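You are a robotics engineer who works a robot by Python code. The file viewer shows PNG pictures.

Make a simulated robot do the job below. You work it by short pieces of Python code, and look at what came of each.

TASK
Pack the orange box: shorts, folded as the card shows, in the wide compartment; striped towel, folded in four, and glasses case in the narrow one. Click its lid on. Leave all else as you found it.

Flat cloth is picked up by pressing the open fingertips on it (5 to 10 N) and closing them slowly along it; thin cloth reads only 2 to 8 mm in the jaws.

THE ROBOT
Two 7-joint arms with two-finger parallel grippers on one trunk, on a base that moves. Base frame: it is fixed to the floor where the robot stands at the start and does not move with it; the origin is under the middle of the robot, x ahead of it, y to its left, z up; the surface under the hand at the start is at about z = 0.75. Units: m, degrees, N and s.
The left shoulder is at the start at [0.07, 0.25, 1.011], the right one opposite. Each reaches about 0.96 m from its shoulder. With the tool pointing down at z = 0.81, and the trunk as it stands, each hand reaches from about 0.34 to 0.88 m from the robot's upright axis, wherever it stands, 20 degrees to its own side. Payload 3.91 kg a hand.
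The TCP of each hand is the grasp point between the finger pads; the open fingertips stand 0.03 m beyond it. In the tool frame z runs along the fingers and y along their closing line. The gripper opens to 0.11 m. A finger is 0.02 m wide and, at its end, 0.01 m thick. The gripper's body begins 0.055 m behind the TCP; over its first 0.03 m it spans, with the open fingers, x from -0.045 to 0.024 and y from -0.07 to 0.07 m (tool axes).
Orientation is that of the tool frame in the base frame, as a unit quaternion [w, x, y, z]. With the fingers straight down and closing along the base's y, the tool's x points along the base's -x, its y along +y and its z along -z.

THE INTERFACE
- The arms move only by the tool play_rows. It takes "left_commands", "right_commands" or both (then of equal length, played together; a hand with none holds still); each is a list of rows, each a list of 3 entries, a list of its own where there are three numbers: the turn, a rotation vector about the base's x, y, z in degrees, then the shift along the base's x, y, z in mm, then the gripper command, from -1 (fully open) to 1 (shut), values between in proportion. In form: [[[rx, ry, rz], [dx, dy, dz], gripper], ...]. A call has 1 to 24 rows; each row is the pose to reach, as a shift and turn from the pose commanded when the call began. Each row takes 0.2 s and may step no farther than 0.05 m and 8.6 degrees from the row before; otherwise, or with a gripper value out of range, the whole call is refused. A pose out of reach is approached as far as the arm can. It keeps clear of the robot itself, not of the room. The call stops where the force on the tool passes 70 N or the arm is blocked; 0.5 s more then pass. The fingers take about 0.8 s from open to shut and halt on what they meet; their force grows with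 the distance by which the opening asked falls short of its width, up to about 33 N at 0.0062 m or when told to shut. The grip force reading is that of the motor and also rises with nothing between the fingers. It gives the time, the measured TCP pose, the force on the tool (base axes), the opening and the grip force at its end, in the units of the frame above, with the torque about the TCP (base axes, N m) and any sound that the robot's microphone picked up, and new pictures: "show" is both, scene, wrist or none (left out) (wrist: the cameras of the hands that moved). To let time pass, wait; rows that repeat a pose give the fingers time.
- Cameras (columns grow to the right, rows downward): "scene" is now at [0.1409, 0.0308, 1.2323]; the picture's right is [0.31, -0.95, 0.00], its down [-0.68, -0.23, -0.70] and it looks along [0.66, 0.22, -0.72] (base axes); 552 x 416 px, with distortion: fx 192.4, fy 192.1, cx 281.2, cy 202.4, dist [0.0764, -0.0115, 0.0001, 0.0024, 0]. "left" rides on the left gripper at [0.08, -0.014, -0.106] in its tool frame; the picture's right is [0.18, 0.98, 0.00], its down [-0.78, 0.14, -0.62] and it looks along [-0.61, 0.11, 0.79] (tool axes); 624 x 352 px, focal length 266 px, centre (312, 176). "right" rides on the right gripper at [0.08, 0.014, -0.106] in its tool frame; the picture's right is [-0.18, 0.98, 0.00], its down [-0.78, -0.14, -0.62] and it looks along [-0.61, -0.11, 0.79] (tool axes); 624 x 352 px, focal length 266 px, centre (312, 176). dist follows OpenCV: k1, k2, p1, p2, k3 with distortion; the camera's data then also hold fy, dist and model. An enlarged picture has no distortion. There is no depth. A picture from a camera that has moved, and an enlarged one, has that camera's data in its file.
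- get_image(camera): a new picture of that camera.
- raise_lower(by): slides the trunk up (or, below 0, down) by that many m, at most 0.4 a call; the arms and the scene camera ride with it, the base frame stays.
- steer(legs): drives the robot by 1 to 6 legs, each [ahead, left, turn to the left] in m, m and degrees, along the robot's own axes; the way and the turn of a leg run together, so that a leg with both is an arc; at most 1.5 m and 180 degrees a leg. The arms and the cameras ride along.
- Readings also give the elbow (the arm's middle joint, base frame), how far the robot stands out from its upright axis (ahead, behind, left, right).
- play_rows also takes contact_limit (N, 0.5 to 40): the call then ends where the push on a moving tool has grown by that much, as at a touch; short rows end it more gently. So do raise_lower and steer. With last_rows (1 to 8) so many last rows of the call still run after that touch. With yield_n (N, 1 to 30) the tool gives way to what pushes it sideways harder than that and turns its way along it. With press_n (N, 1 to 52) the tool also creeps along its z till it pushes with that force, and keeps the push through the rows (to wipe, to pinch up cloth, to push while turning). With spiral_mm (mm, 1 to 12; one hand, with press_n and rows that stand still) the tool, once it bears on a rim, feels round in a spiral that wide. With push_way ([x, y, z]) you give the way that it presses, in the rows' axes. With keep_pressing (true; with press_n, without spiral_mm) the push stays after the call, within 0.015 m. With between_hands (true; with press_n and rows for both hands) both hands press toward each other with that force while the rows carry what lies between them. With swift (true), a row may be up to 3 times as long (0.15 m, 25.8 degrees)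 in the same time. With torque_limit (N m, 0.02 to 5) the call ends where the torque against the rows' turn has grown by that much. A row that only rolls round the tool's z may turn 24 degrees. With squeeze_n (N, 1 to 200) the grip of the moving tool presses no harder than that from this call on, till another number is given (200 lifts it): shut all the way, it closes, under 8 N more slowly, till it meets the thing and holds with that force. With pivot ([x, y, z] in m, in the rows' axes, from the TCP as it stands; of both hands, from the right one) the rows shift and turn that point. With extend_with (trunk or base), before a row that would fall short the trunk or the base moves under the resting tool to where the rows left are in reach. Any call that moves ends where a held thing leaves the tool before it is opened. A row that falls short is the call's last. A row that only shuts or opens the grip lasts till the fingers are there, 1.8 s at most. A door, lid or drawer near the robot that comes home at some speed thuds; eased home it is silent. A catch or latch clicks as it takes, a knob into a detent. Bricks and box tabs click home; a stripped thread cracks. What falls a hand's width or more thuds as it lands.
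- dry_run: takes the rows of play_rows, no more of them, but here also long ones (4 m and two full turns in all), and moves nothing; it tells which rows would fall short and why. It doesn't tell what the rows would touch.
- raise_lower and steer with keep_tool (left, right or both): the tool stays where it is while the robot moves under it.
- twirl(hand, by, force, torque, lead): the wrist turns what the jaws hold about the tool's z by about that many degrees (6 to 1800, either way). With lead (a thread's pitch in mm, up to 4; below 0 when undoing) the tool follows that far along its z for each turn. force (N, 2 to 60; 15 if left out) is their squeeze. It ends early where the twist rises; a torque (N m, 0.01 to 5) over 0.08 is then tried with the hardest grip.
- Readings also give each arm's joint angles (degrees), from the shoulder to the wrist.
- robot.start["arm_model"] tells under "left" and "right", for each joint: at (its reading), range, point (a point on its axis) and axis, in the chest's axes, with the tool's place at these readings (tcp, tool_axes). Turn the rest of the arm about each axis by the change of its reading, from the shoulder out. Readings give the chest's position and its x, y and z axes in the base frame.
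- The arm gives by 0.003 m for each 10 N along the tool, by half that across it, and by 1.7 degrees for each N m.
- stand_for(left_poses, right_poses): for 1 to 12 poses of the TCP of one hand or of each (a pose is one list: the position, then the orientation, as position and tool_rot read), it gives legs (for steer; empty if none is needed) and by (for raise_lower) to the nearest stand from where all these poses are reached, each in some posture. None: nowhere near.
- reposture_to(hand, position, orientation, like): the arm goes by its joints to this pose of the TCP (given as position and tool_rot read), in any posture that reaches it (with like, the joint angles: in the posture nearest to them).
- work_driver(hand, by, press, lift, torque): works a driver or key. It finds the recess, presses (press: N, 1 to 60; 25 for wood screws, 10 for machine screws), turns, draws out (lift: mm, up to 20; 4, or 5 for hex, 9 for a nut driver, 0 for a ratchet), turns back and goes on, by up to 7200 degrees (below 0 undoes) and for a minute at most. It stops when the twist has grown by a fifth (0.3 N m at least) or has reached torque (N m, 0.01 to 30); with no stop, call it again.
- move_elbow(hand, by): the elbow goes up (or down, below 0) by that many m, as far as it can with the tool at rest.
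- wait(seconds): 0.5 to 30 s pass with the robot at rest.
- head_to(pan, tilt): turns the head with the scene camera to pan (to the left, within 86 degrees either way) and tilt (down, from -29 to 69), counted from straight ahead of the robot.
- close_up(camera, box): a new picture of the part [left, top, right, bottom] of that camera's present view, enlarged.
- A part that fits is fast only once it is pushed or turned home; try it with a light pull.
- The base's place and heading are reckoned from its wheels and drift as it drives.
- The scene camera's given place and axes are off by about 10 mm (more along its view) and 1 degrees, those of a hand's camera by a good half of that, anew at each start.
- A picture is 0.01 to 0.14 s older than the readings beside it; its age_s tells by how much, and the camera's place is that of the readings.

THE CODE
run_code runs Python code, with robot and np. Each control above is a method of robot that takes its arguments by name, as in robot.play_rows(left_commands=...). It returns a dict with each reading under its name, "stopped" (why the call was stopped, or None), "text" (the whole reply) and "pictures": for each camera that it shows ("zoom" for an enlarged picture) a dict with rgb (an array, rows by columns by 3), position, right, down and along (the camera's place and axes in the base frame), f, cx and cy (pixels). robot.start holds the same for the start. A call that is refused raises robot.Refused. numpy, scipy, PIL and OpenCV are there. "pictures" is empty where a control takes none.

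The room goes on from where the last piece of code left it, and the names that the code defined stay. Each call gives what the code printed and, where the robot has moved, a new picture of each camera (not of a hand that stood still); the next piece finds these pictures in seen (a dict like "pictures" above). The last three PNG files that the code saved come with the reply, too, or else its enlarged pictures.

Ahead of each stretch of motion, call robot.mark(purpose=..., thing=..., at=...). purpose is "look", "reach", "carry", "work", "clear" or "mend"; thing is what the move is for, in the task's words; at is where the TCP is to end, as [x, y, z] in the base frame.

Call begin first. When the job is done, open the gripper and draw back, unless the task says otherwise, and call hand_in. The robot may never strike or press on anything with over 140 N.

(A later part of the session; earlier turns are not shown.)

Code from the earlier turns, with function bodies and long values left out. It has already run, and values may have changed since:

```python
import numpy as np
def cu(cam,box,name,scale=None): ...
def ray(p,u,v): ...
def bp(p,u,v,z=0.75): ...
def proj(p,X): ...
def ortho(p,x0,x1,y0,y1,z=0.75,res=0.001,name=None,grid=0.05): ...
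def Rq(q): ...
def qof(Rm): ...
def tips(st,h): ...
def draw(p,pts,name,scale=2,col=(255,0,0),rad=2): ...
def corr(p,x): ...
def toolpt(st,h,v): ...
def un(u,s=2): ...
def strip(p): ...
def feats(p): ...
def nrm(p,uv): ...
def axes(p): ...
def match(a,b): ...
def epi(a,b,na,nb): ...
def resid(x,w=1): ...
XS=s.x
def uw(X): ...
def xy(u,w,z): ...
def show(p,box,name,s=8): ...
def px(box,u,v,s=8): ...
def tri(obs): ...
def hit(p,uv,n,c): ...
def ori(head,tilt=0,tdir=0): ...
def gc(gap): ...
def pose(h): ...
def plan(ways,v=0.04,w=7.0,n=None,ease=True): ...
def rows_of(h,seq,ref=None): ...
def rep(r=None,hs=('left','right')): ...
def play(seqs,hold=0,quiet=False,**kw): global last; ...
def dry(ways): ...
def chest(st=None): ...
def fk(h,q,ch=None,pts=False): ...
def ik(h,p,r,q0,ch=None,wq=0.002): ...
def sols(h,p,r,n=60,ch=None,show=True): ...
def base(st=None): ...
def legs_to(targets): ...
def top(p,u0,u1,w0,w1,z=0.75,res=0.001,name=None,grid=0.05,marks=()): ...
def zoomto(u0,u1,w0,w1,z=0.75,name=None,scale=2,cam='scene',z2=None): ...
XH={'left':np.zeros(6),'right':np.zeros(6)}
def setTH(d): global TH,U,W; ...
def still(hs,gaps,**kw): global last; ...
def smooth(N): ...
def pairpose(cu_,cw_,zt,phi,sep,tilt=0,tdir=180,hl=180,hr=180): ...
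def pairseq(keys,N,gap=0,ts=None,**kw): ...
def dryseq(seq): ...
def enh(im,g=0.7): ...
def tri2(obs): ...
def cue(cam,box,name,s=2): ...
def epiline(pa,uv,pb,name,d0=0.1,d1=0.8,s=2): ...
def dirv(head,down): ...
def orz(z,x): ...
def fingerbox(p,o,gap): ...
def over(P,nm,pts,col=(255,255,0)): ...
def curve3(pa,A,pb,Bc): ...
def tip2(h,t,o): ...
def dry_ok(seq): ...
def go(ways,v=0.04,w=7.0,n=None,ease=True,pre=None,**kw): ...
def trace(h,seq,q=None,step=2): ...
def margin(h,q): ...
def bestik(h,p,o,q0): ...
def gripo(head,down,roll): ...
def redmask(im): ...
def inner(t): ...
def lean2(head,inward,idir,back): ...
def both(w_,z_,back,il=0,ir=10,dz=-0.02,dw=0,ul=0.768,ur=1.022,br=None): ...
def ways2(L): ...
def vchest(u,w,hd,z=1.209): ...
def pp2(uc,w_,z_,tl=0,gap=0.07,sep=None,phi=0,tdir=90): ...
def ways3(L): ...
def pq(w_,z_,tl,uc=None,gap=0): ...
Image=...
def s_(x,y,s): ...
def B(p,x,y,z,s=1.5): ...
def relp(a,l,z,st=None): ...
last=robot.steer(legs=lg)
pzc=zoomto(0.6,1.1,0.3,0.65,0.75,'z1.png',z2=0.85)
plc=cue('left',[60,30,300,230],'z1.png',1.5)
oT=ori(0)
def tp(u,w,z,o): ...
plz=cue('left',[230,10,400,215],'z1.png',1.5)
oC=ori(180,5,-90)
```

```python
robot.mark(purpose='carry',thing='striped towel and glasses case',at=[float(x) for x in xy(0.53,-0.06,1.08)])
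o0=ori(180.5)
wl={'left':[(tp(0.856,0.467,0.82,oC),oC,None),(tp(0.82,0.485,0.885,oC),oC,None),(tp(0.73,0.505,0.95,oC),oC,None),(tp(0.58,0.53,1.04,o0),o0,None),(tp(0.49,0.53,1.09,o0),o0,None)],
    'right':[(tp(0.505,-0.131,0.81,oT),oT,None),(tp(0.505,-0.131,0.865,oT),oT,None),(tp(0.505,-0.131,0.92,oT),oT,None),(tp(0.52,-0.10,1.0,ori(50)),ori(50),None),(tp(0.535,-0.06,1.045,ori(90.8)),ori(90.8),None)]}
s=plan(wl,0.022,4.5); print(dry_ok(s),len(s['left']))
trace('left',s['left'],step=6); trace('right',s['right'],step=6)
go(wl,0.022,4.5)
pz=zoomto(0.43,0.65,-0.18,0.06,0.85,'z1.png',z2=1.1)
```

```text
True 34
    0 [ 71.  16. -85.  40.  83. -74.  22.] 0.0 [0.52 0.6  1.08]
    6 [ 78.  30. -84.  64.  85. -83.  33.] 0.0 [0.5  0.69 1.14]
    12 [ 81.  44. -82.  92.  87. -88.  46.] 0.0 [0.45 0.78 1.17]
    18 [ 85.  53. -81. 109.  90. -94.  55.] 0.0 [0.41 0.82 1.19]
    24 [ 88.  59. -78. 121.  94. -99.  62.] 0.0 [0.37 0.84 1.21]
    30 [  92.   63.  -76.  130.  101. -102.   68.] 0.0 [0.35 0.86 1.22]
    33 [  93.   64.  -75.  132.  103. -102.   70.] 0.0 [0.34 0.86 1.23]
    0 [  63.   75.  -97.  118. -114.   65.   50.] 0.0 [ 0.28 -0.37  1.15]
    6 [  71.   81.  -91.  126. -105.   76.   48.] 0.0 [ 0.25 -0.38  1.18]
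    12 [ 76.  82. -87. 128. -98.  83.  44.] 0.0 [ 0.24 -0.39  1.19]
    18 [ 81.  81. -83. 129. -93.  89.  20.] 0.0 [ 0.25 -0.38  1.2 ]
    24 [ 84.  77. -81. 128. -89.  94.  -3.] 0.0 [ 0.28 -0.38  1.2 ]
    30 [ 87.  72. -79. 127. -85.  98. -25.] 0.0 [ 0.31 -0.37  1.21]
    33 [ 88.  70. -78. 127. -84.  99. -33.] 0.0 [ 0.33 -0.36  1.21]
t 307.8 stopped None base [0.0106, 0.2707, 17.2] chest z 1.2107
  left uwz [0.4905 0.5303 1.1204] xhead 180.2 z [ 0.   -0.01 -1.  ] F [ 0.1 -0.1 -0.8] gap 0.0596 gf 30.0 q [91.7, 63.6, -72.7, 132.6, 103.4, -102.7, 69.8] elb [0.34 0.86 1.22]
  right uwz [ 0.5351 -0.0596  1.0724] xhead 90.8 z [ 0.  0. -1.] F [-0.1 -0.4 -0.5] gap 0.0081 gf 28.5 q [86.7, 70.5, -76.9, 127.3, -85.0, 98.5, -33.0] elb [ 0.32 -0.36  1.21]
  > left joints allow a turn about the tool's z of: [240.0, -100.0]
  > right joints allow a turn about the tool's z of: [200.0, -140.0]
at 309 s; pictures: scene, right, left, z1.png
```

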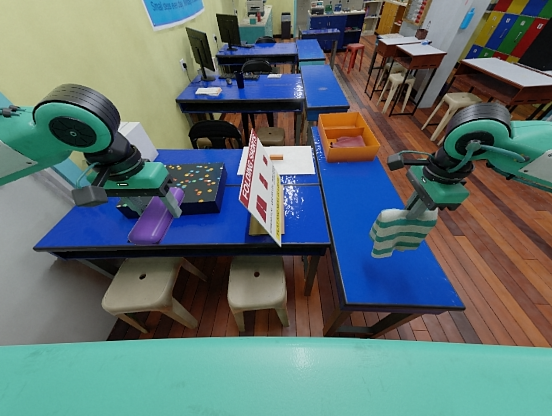

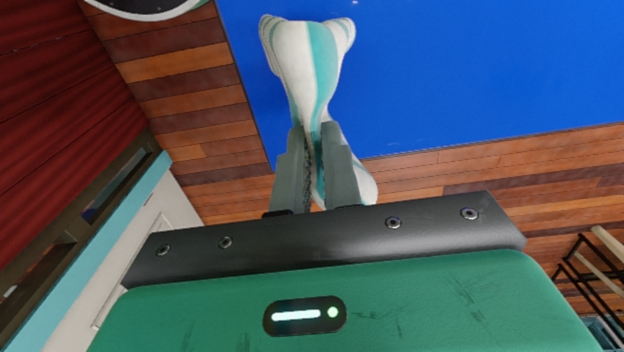

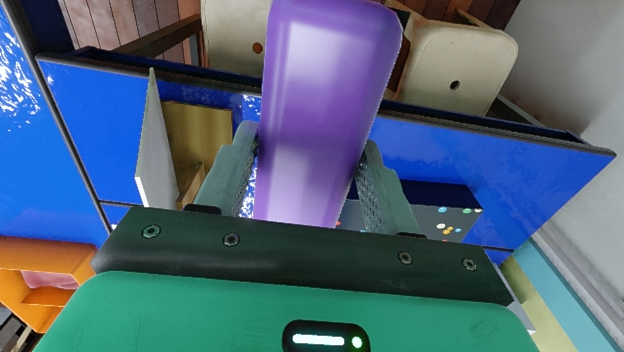

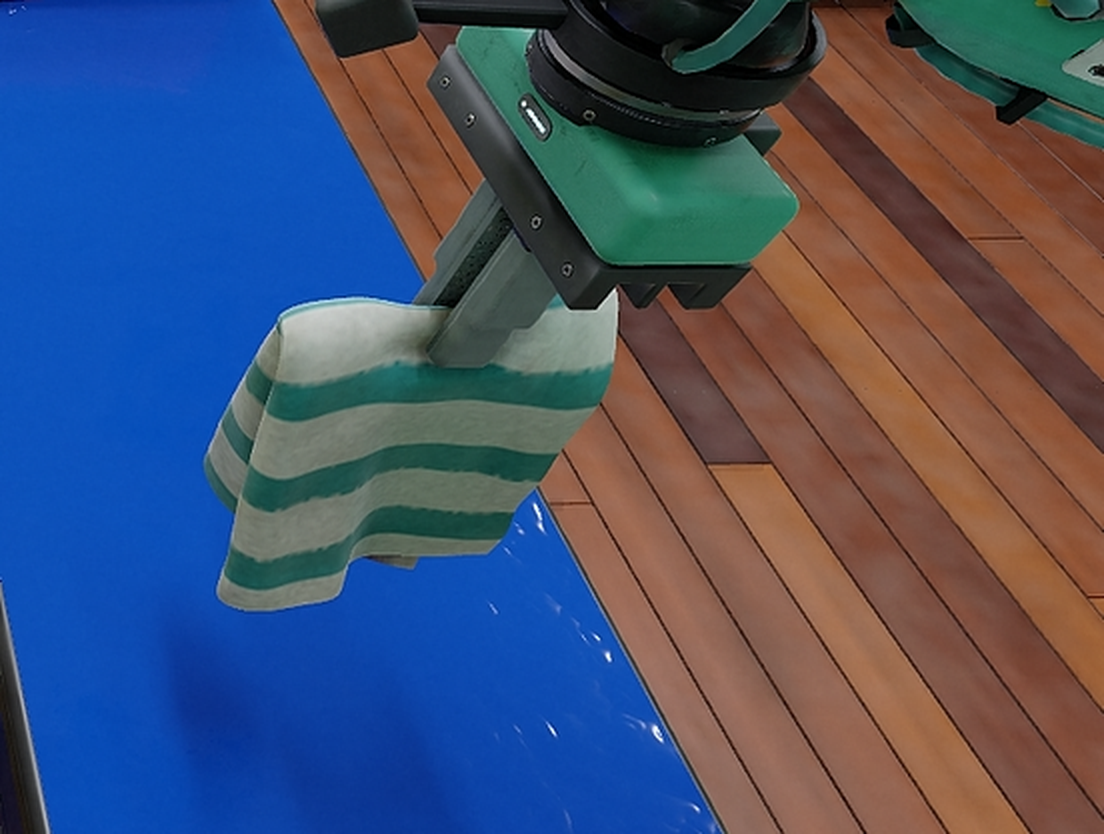

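```python
robot.mark(purpose='carry',thing='striped towel and glasses case',at=[float(x) for x in xy(1.50,0.04,1.05)])
lg=legs_to([(0.085,-0.50,None),(0.68,-0.70,88.0)]); print(lg)
last=robot.steer(legs=lg); rep(); print(base())
ps=corr(robot.get_image(camera='scene')['pictures']['scene'],XS)
top(ps,0.3,1.7,-0.5,0.7,0.751,0.0013,'z2.png',grid=0.1)
top(ps,0.3,2.2,-0.8,0.4,0.0,0.002,'z3.png',grid=0.1)
```

```text
[[-0.0122, -0.7566, 0.0], [0.3147, -0.617, 87.2]]
t 317.5 stopped None base [0.8409, -0.464, 101.7] chest z 1.2106
  left uwz [ 0.448  -0.2525  1.1204] xhead 264.4 z [ 0.  0. -1.] F [ 0.2  0.5 -0.8] gap 0.0596 gf 29.6 q [91.8, 63.4, -72.8, 132.5, 103.3, -103.0, 69.9] elb [ 0.1  -0.37  1.22]
  right uwz [ 1.0394 -0.2683  1.072 ] xhead 175.1 z [ 0.  0. -1.] F [ 0.6 -0.1 -0.5] gap 0.0081 gf 28.3 q [86.7, 70.5, -76.9, 127.3, -85.0, 98.5, -32.9] elb [ 1.32 -0.51  1.21]
  > cut short: leg 2
(np.float64(0.6756806852156397), np.float64(-0.6825426152457615), np.float64(85.30000000000001))
at 319 s; pictures: scene, right, left, z2.png, z3.png
```

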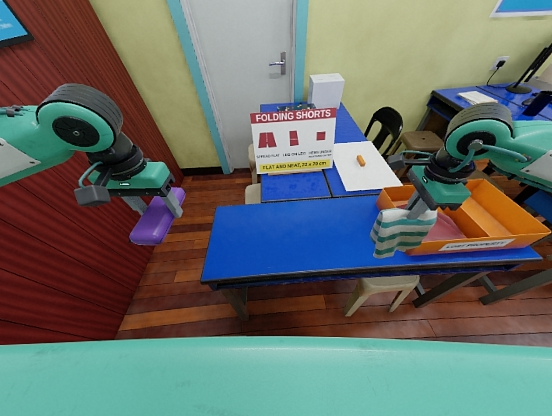

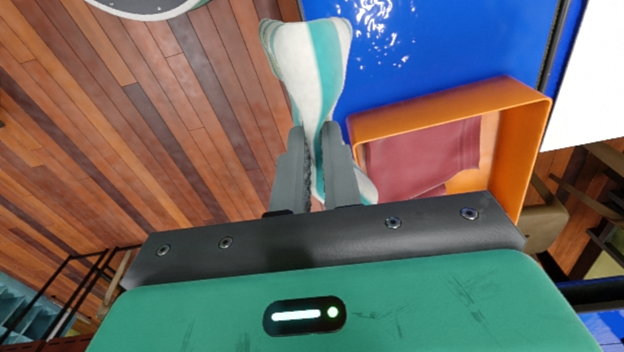

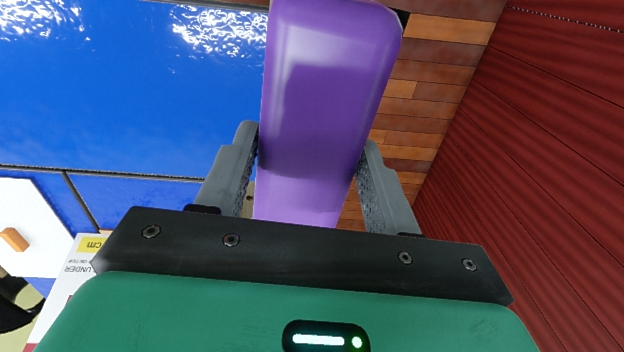

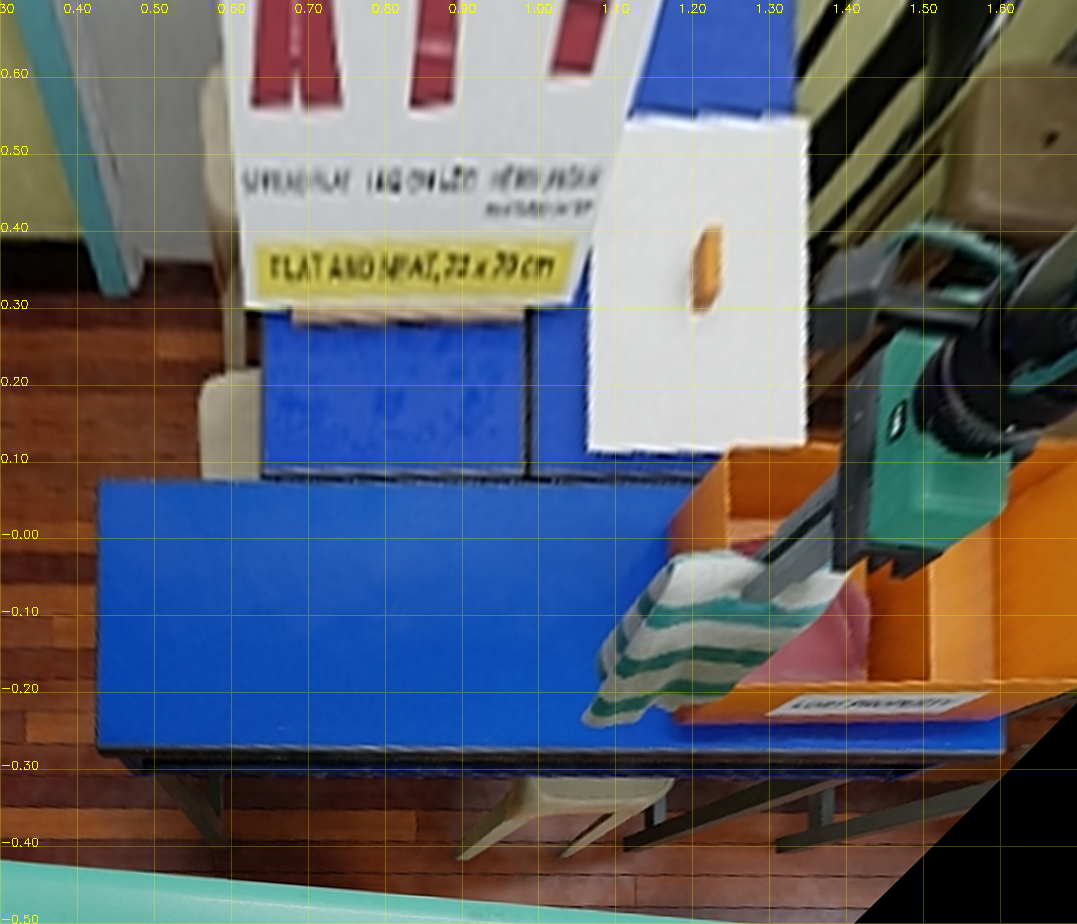

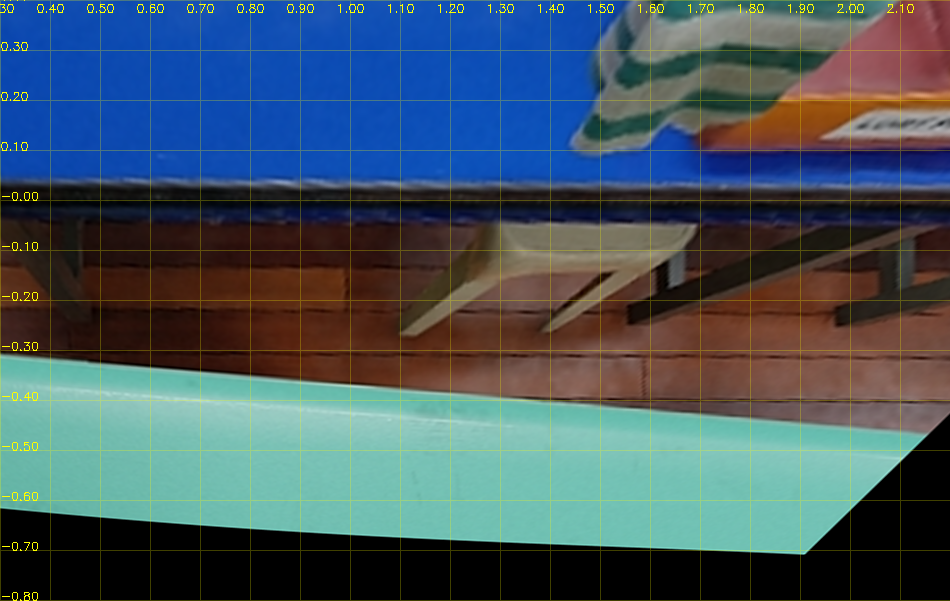

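```python
lg=legs_to([(1.36,-0.62,None)]); print(lg)
last=robot.steer(legs=lg); rep(); print(base())
ps=corr(robot.get_image(camera='scene')['pictures']['scene'],XS)
pb=zoomto(1.15,1.63,-0.27,0.06,0.75,'z1.png',z2=0.86)
top(pb,1.13,1.65,-0.29,0.08,0.85,0.0005,'z2.png')
```

```text
[[0.1184, -0.6769, 0.0]]
t 323.1 stopped None base [1.4861, -0.2126, 102.2] chest z 1.2108
  left uwz [ 1.1332 -0.1949  1.1206] xhead 265.0 z [ 0.  0. -1.] F [-0.1  0.1 -0.7] gap 0.0596 gf 29.9 q [91.8, 63.4, -72.8, 132.5, 103.3, -103.0, 69.9] elb [ 0.79 -0.31  1.22]
  right uwz [ 1.7248 -0.2041  1.0722] xhead 175.7 z [ 0.  0. -1.] F [ 0.2 -0.2 -0.6] gap 0.0081 gf 29.0 q [86.7, 70.5, -76.9, 127.3, -85.0, 98.5, -32.9] elb [ 2.   -0.44  1.21]
(np.float64(1.365610703839184), np.float64(-0.6235377900014148), np.float64(85.80000000000001))
at 324 s; pictures: scene, right, left, z1.png, z2.png
```

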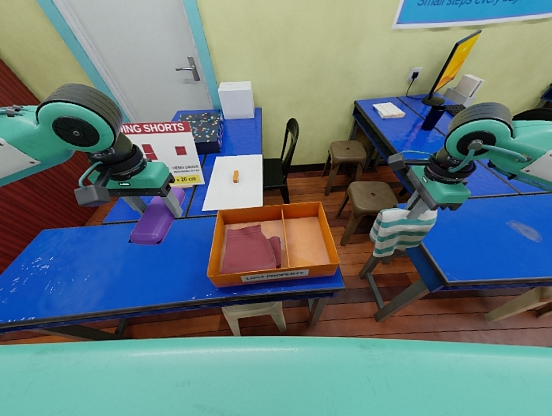

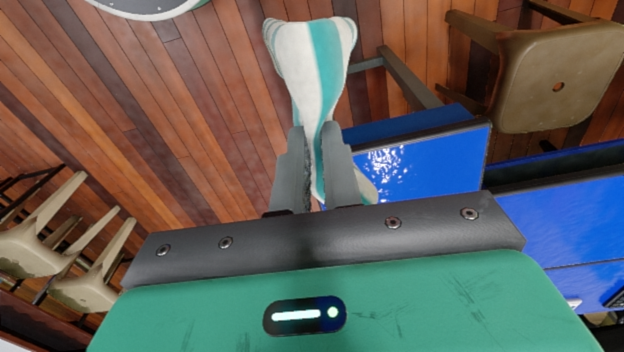

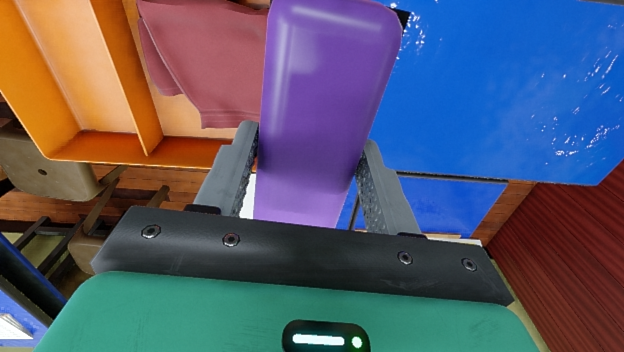

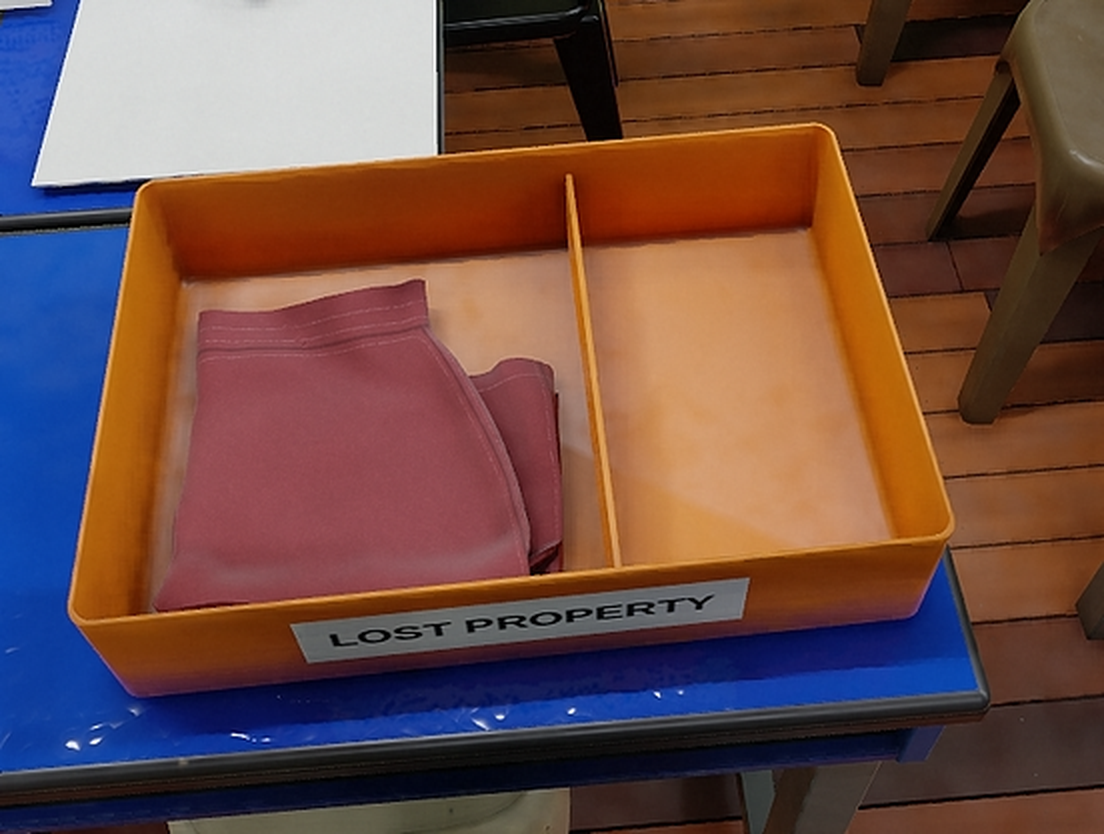

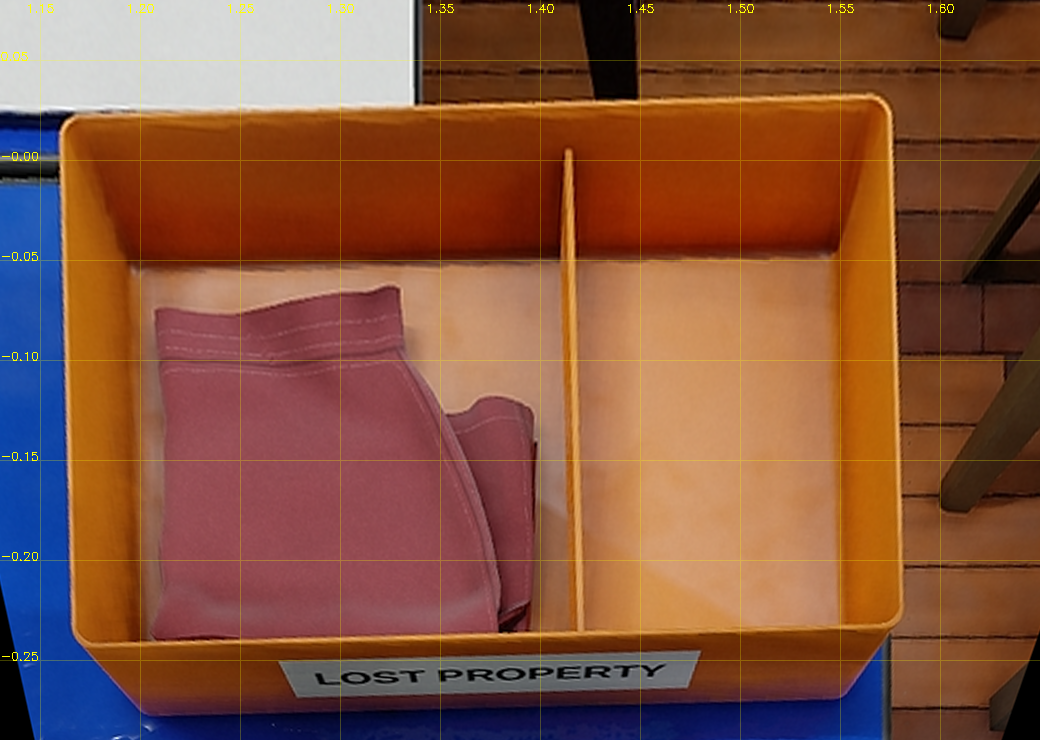

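```python
pl=corr(robot.get_image(camera='left')['pictures']['left'],XH['left'])
top(pl,1.13,1.65,-0.29,0.08,0.85,0.0005,'z1.png')
pt=zoomto(1.63,1.82,-0.27,-0.14,0.88,'z2.png',z2=1.09)
prz=cue('right',[220,0,420,215],'z3.png',1.5)
P,O=pose('right'); tipR=P+O.apply([0,0,.03]); print(uw(tipR))
```

```text
[ 1.7248 -0.204   1.0422]
at 324 s; pictures: z1.png, z2.png, z3.png
```

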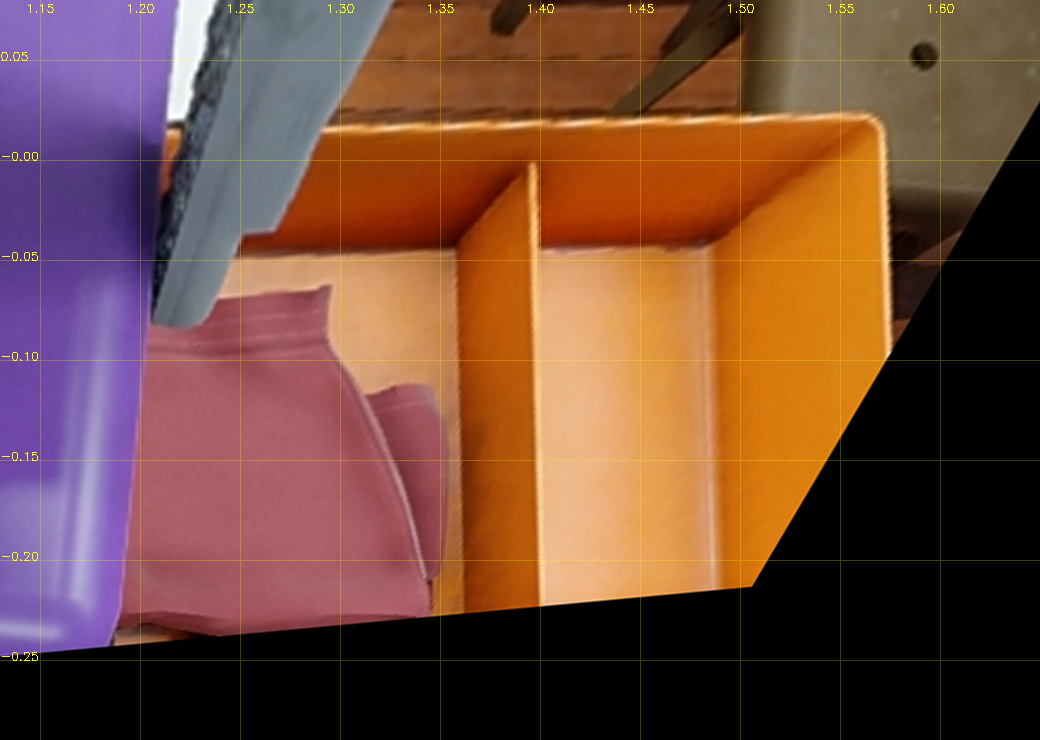

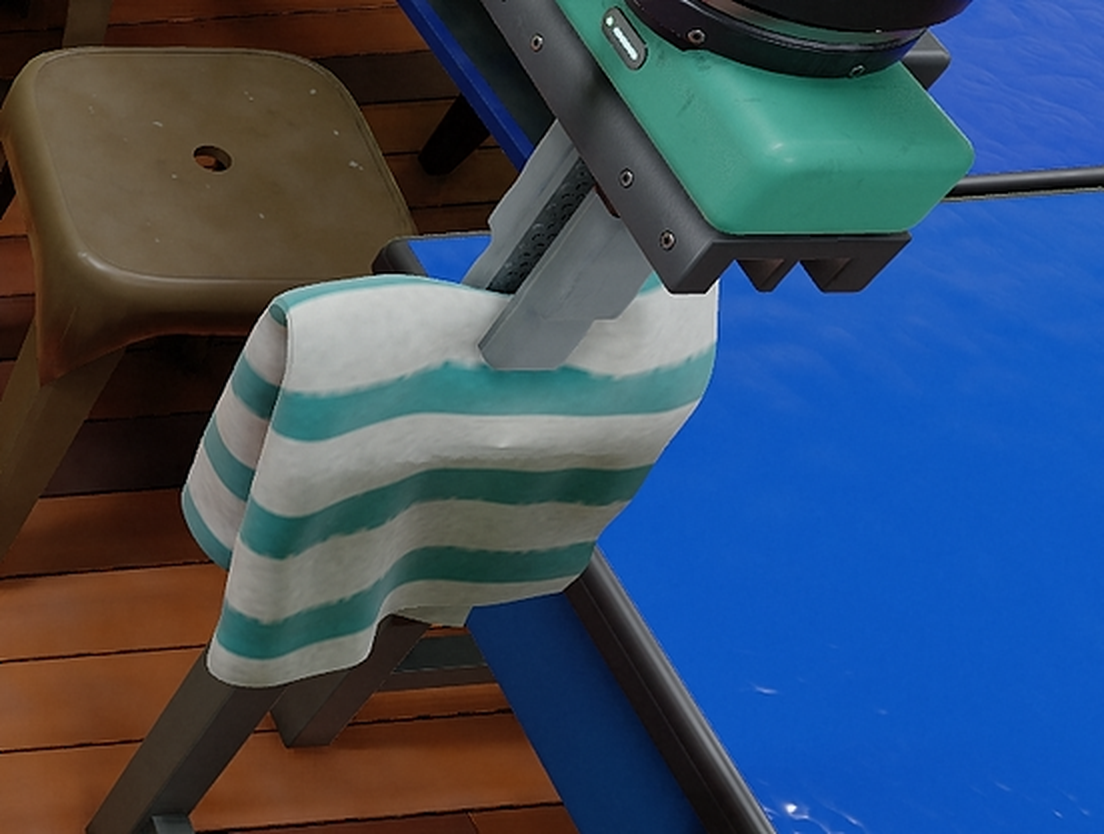

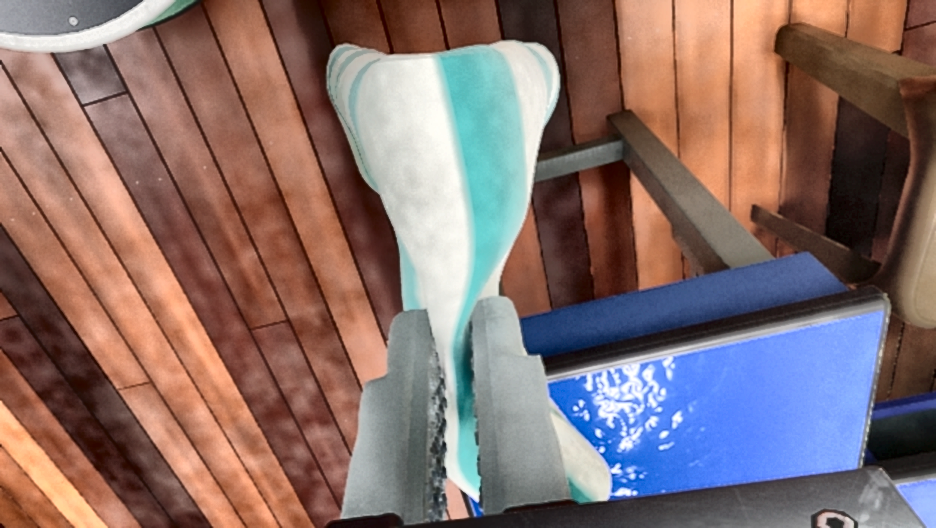

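```python
def relR(X): 
    d=O.inv().apply(X-tipR); return d.round(3)
def T(a,b):
    X=tri([(pt,s_(*a,2)),(prz,s_(*b,1.5))]); return relR(X),tri2([(pt,s_(*a,2)),(prz,s_(*b,1.5))])[1]
print('ridge end',T((278,305),(440,55)))
print('near bottom crease',T((208,665),(335,48)))
print('far bottom crease',T((183,505),(548,48)))
ny=O.apply([0,1,0])
for nm,a,y in [('near top right',(716,285),0),('near right mid',(712,370),-0.003),('near right bottom',(578,580),-0.005),('inner corner',(465,625),0.0),('near bottom left',(215,675),-0.03),('finger tip',(520,370),-0.014)]:
    print(nm,relR(hit(pt,s_(*a,2),ny,ny@tipR+y)))
```

```text
ridge end (array([ 0.063,  0.009, -0.   ]), array([0.0035, 0.0035]))
near bottom crease (array([ 0.052, -0.035,  0.145]), array([0.0031, 0.0031]))
far bottom crease (array([0.032, 0.045, 0.168]), array([0.0012, 0.0012]))
near top right [-0.048 -0.    -0.02 ]
near right mid [-0.065 -0.003  0.017]
near right bottom [-0.083 -0.005  0.138]
inner corner [-0.063  0.     0.18 ]
near bottom left [ 0.046 -0.03   0.16 ]
finger tip [ 0.004 -0.014  0.001]
at 324 s; pictures: none, as the robot has not moved
```

```python
PB=1.4; UN=1.490
def tq(w_,z_,tl,g=None):
    o=ori(180+PB,tl,90+PB); return (tp(UN-(w_+0.105)*np.tan(np.radians(PB)),w_,z_,o),o,g)
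o1=ori(179,12,90)
wt1={'right':[(tp(1.58,-0.02,1.06,o1),o1,None),tq(0.075,1.04,22),tq(0.075,1.0,24)]}
wt2=[tq(0.068,0.955,25),tq(0.015,0.905,25),tq(-0.045,0.845,25),tq(-0.09,0.812,21),tq(-0.13,0.795,14),tq(-0.165,0.784,7),tq(-0.187,0.777,2)]
s=plan({'right':wt1['right']+wt2},0.02,4); print(dry_ok(s)); trace('right',s['right'],step=6)
robot.mark(purpose='carry',thing='striped towel',at=[float(x) for x in wt2[-1][0]])
go(wt1,0.02,4)
pr=corr(robot.get_image(camera='right')['pictures']['right'],XH['right'])
top(pr,1.33,1.65,-0.29,0.12,0.85,0.0005,'z1.png')
pt=zoomto(1.38,1.62,-0.1,0.13,0.8,'z2.png',z2=1.03)
```

```text
True
    0 [ 87.  69. -77. 126. -86.  99. -32.] 0.0 [ 2.   -0.43  1.21]
    6 [ 89.  52. -78. 115. -92.  97. -30.] 0.0 [ 1.95 -0.33  1.21]
    12 [  89.   37.  -80.  102. -100.   93.  -30.] 0.0 [ 1.87 -0.26  1.21]
    18 [  88.   24.  -83.   89. -111.   85.  -31.] 0.0 [ 1.8  -0.21  1.2 ]
    24 [  80.   27.  -88.   96. -122.   77.  -24.] 0.0 [ 1.81 -0.22  1.15]
    30 [  72.   31.  -94.  108. -133.   77.  -12.] 0.0 [ 1.84 -0.25  1.1 ]
    36 [  66.   33.  -96.  114. -126.   80.  -10.] 0.0 [ 1.85 -0.27  1.07]
    39 [  65.   33.  -96.  115. -120.   81.  -11.] 0.0 [ 1.85 -0.27  1.06]
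t 328.9 stopped None base [1.4861, -0.2126, 102.2] chest z 1.2109
  right uwz [1.4847 0.0621 1.0275] xhead 181.3 z [-0.01  0.4  -0.92] F [ 0.4  0.2 -0.5] gap 0.0081 gf 28.5 q [84.9, 25.3, -84.1, 91.5, -115.4, 82.0, -29.2] elb [ 1.8  -0.21  1.18]
  > right joints allow a turn about the tool's z of: [230.0, -150.0]
at 330 s; pictures: scene, right, z1.png, z2.png
```

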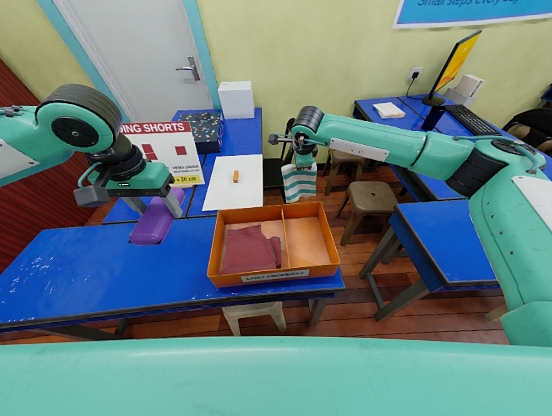

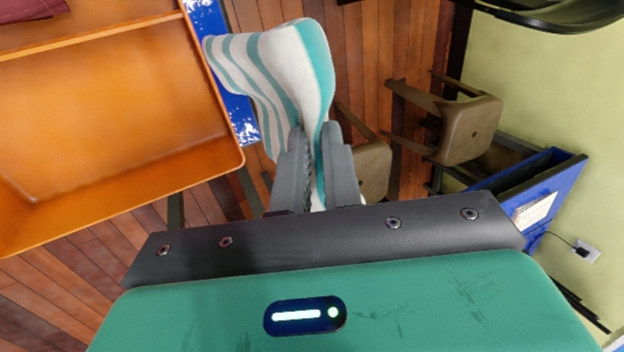

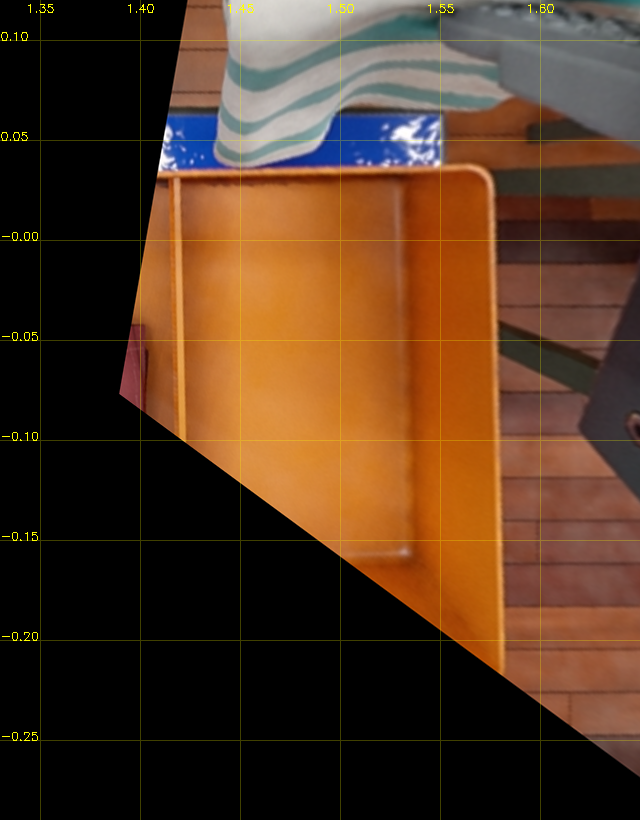

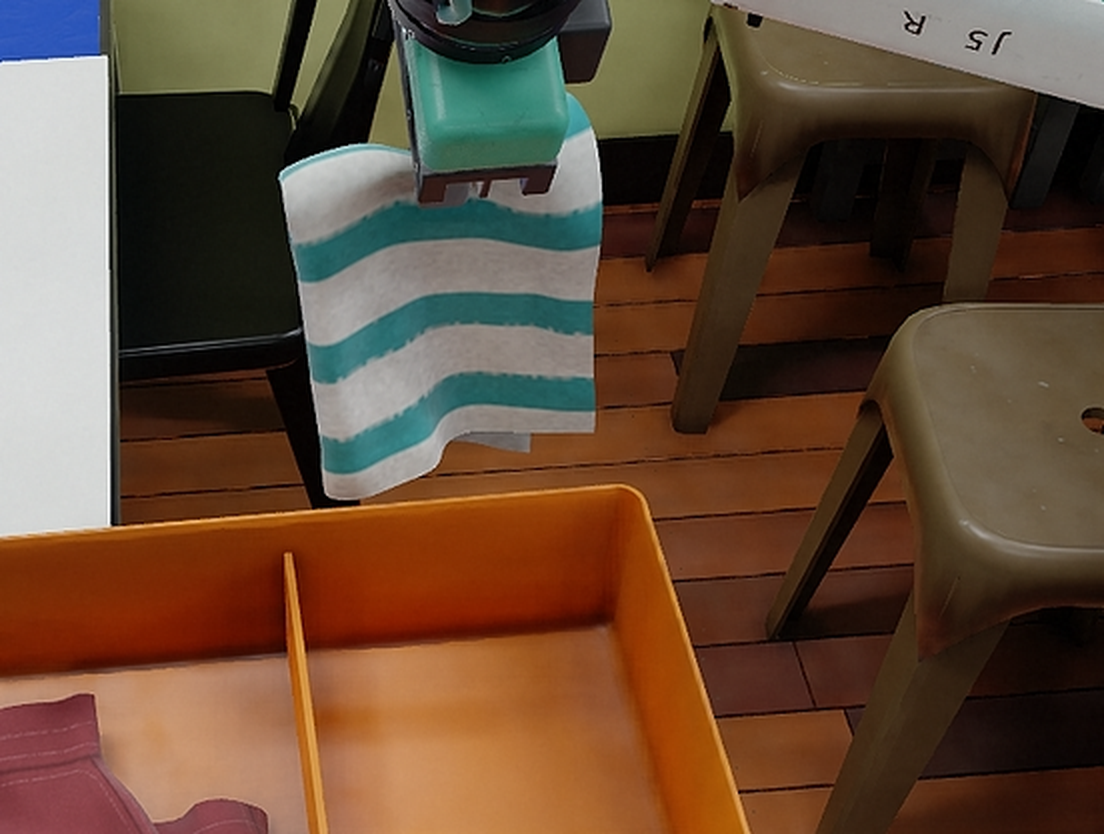

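```python
UN=1.495
wt2=[tq(0.082,0.975,25),tq(0.068,0.945,25),tq(0.02,0.903,25),tq(-0.04,0.845,25),tq(-0.08,0.814,22)]
go({'right':wt2},0.016,3)
pt=zoomto(1.38,1.62,-0.24,0.08,0.75,'z2.png',z2=0.9)
r=robot.get_image(camera='right'); im=Image.fromarray(r['pictures']['right']['rgb']); im.resize((im.width*2,im.height*2),Image.LANCZOS).save('z1.png')
```

```text
t 334.7 stopped None base [1.4861, -0.2126, 102.2] chest z 1.2106
  right uwz [ 1.496  -0.0914  0.8424] xhead 181.7 z [-0.01  0.38 -0.92] F [ 0.5 -0.1 -0.3] gap 0.0081 gf 29.0 q [68.3, 33.7, -95.1, 112.5, -135.9, 76.6, -10.2] elb [ 1.85 -0.27  1.08]
  > right joints allow a turn about the tool's z of: [220.0, -190.0]
at 335 s; pictures: scene, right, z2.png, z1.png
```

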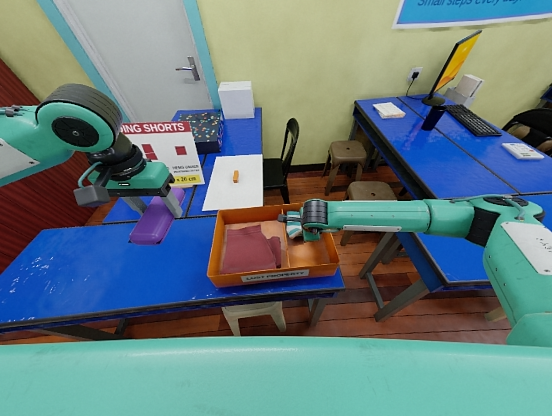

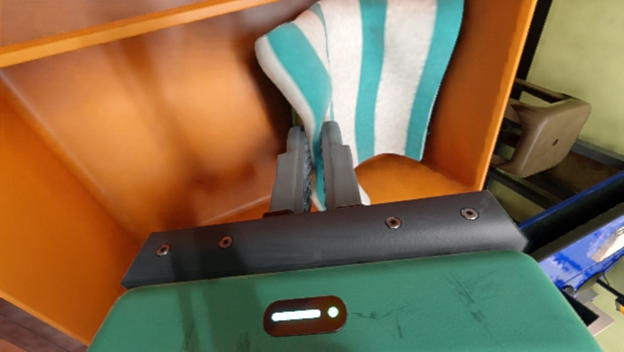

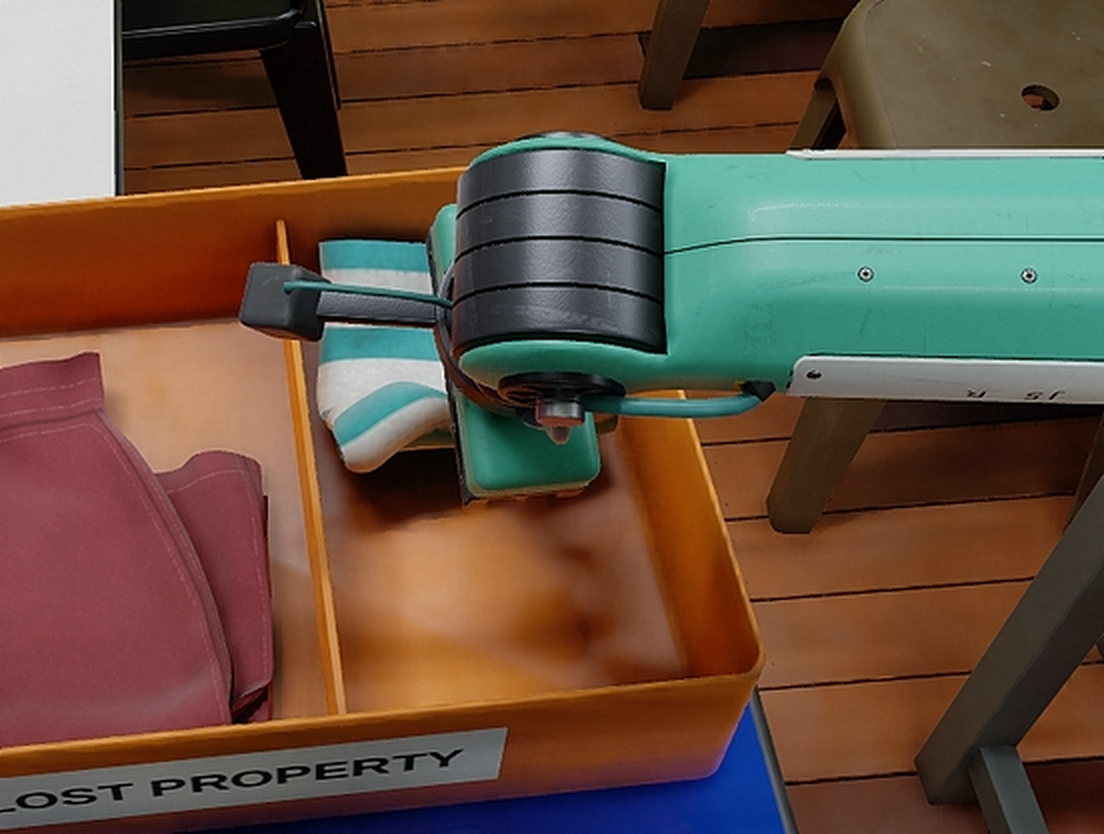

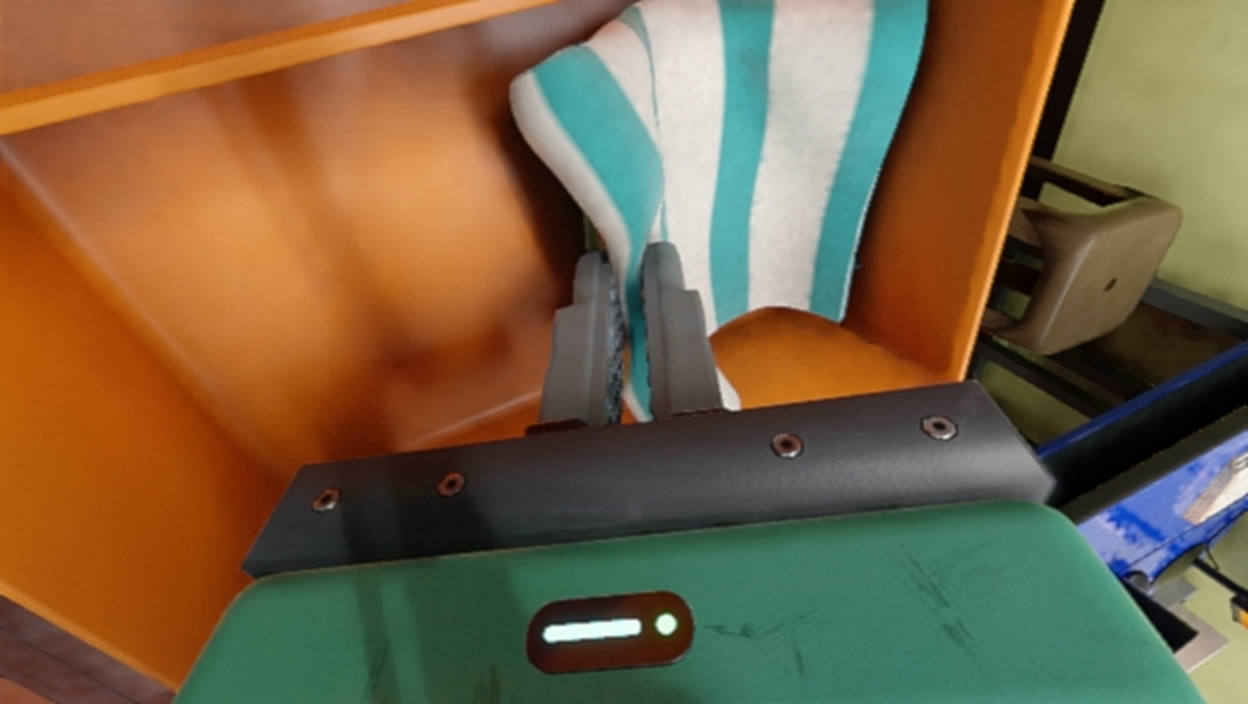

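```python
go({'right':[tq(-0.125,0.795,14),tq(-0.16,0.783,7),tq(-0.185,0.776,2)]},0.014,3,hold=1)
pt=zoomto(1.38,1.62,-0.24,0.08,0.75,'z2.png',z2=0.9)
r=robot.get_image(camera='right'); im=Image.fromarray(r['pictures']['right']['rgb']); im.resize((im.width*2,im.height*2),Image.LANCZOS).save('z1.png')
```

```text
t 336.9 stopped None base [1.4861, -0.2126, 102.2] chest z 1.2115
  right uwz [ 1.4972 -0.186   0.806 ] xhead 181.3 z [-0.    0.03 -1.  ] F [0.3 0.2 0.4] gap 0.0081 gf 28.6 q [64.8, 34.3, -96.1, 115.0, -119.7, 80.6, -11.2] elb [ 1.85 -0.28  1.06]
  > right joints allow a turn about the tool's z of: [220.0, -170.0]
at 337 s; pictures: scene, right, z2.png, z1.png
```

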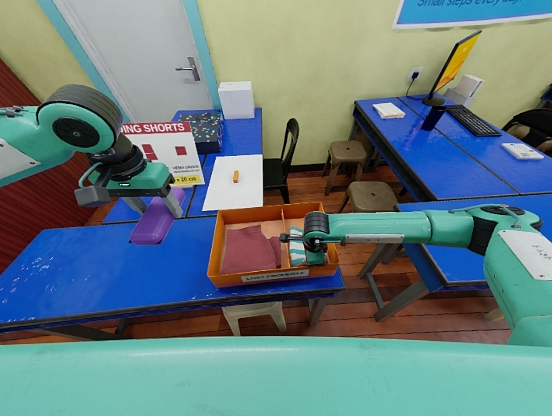

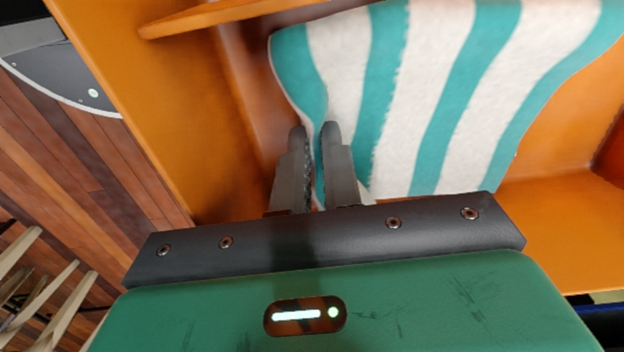

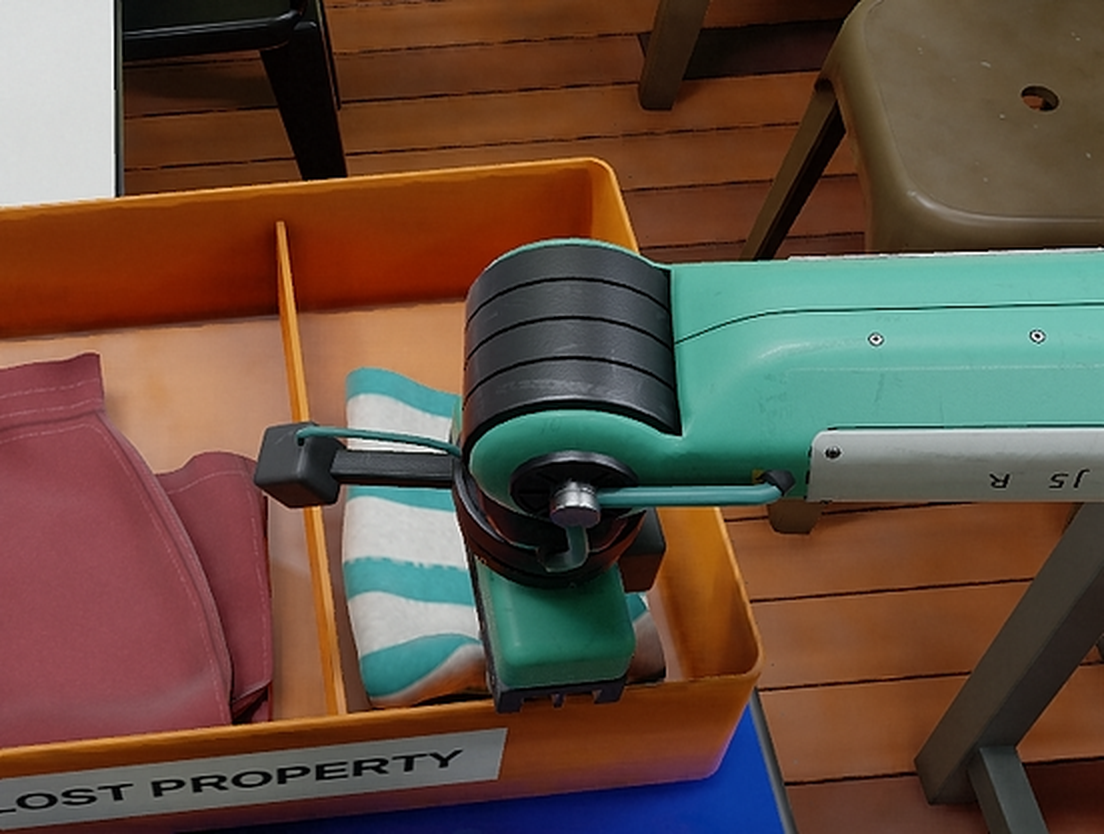

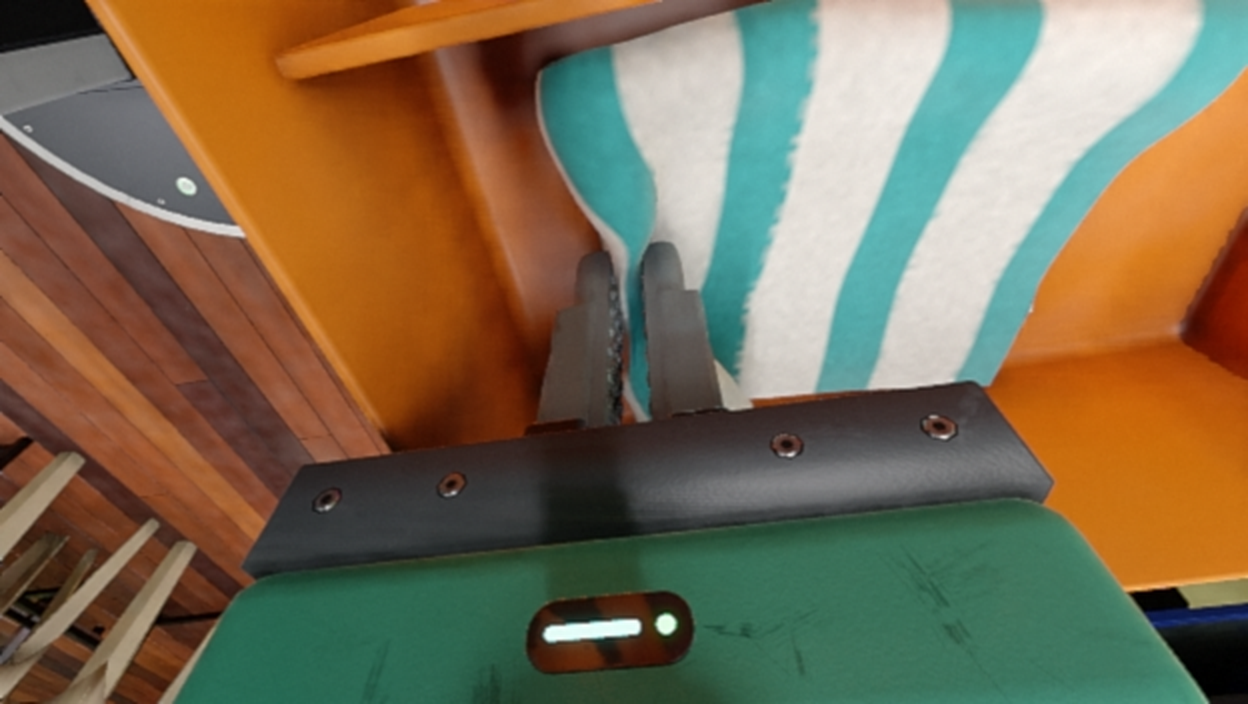

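```python
robot.mark(purpose='clear',thing='striped towel',at=[float(x) for x in xy(1.68,-0.24,1.03)])
pre={'right':[(pose('right')[0],pose('right')[1],g) for g in (0.012,0.02,0.026)]}
oR=ori(180)
go({'right':[tq(-0.190,0.790,2,0.028),tq(-0.198,0.812,2,0.028),tq(-0.198,0.865,2,0.03),(xy(1.56,-0.215,0.98),oR,0.05),(xy(1.68,-0.24,1.03),oR,0.07)]},0.026,5,pre=pre)
pt=zoomto(1.38,1.62,-0.24,0.04,0.75,'z1.png',z2=0.86)
top(pt,1.38,1.62,-0.27,0.05,0.765,0.0004,'z2.png')
```

```text
t 342.3 stopped None base [1.4861, -0.2126, 102.2] chest z 1.2103
  right uwz [ 1.6791 -0.2401  1.0292] xhead 179.7 z [ 0.  0. -1.] F [ 0.3 -0.2 -0.2] gap 0.0688 gf 0.0 q [81.5, 68.2, -78.5, 135.4, -90.0, 94.7, -27.0] elb [ 2.   -0.43  1.19]
  > right joints allow a turn about the tool's z of: [200.0, -140.0]
at 342 s; pictures: scene, right, z1.png, z2.png
```

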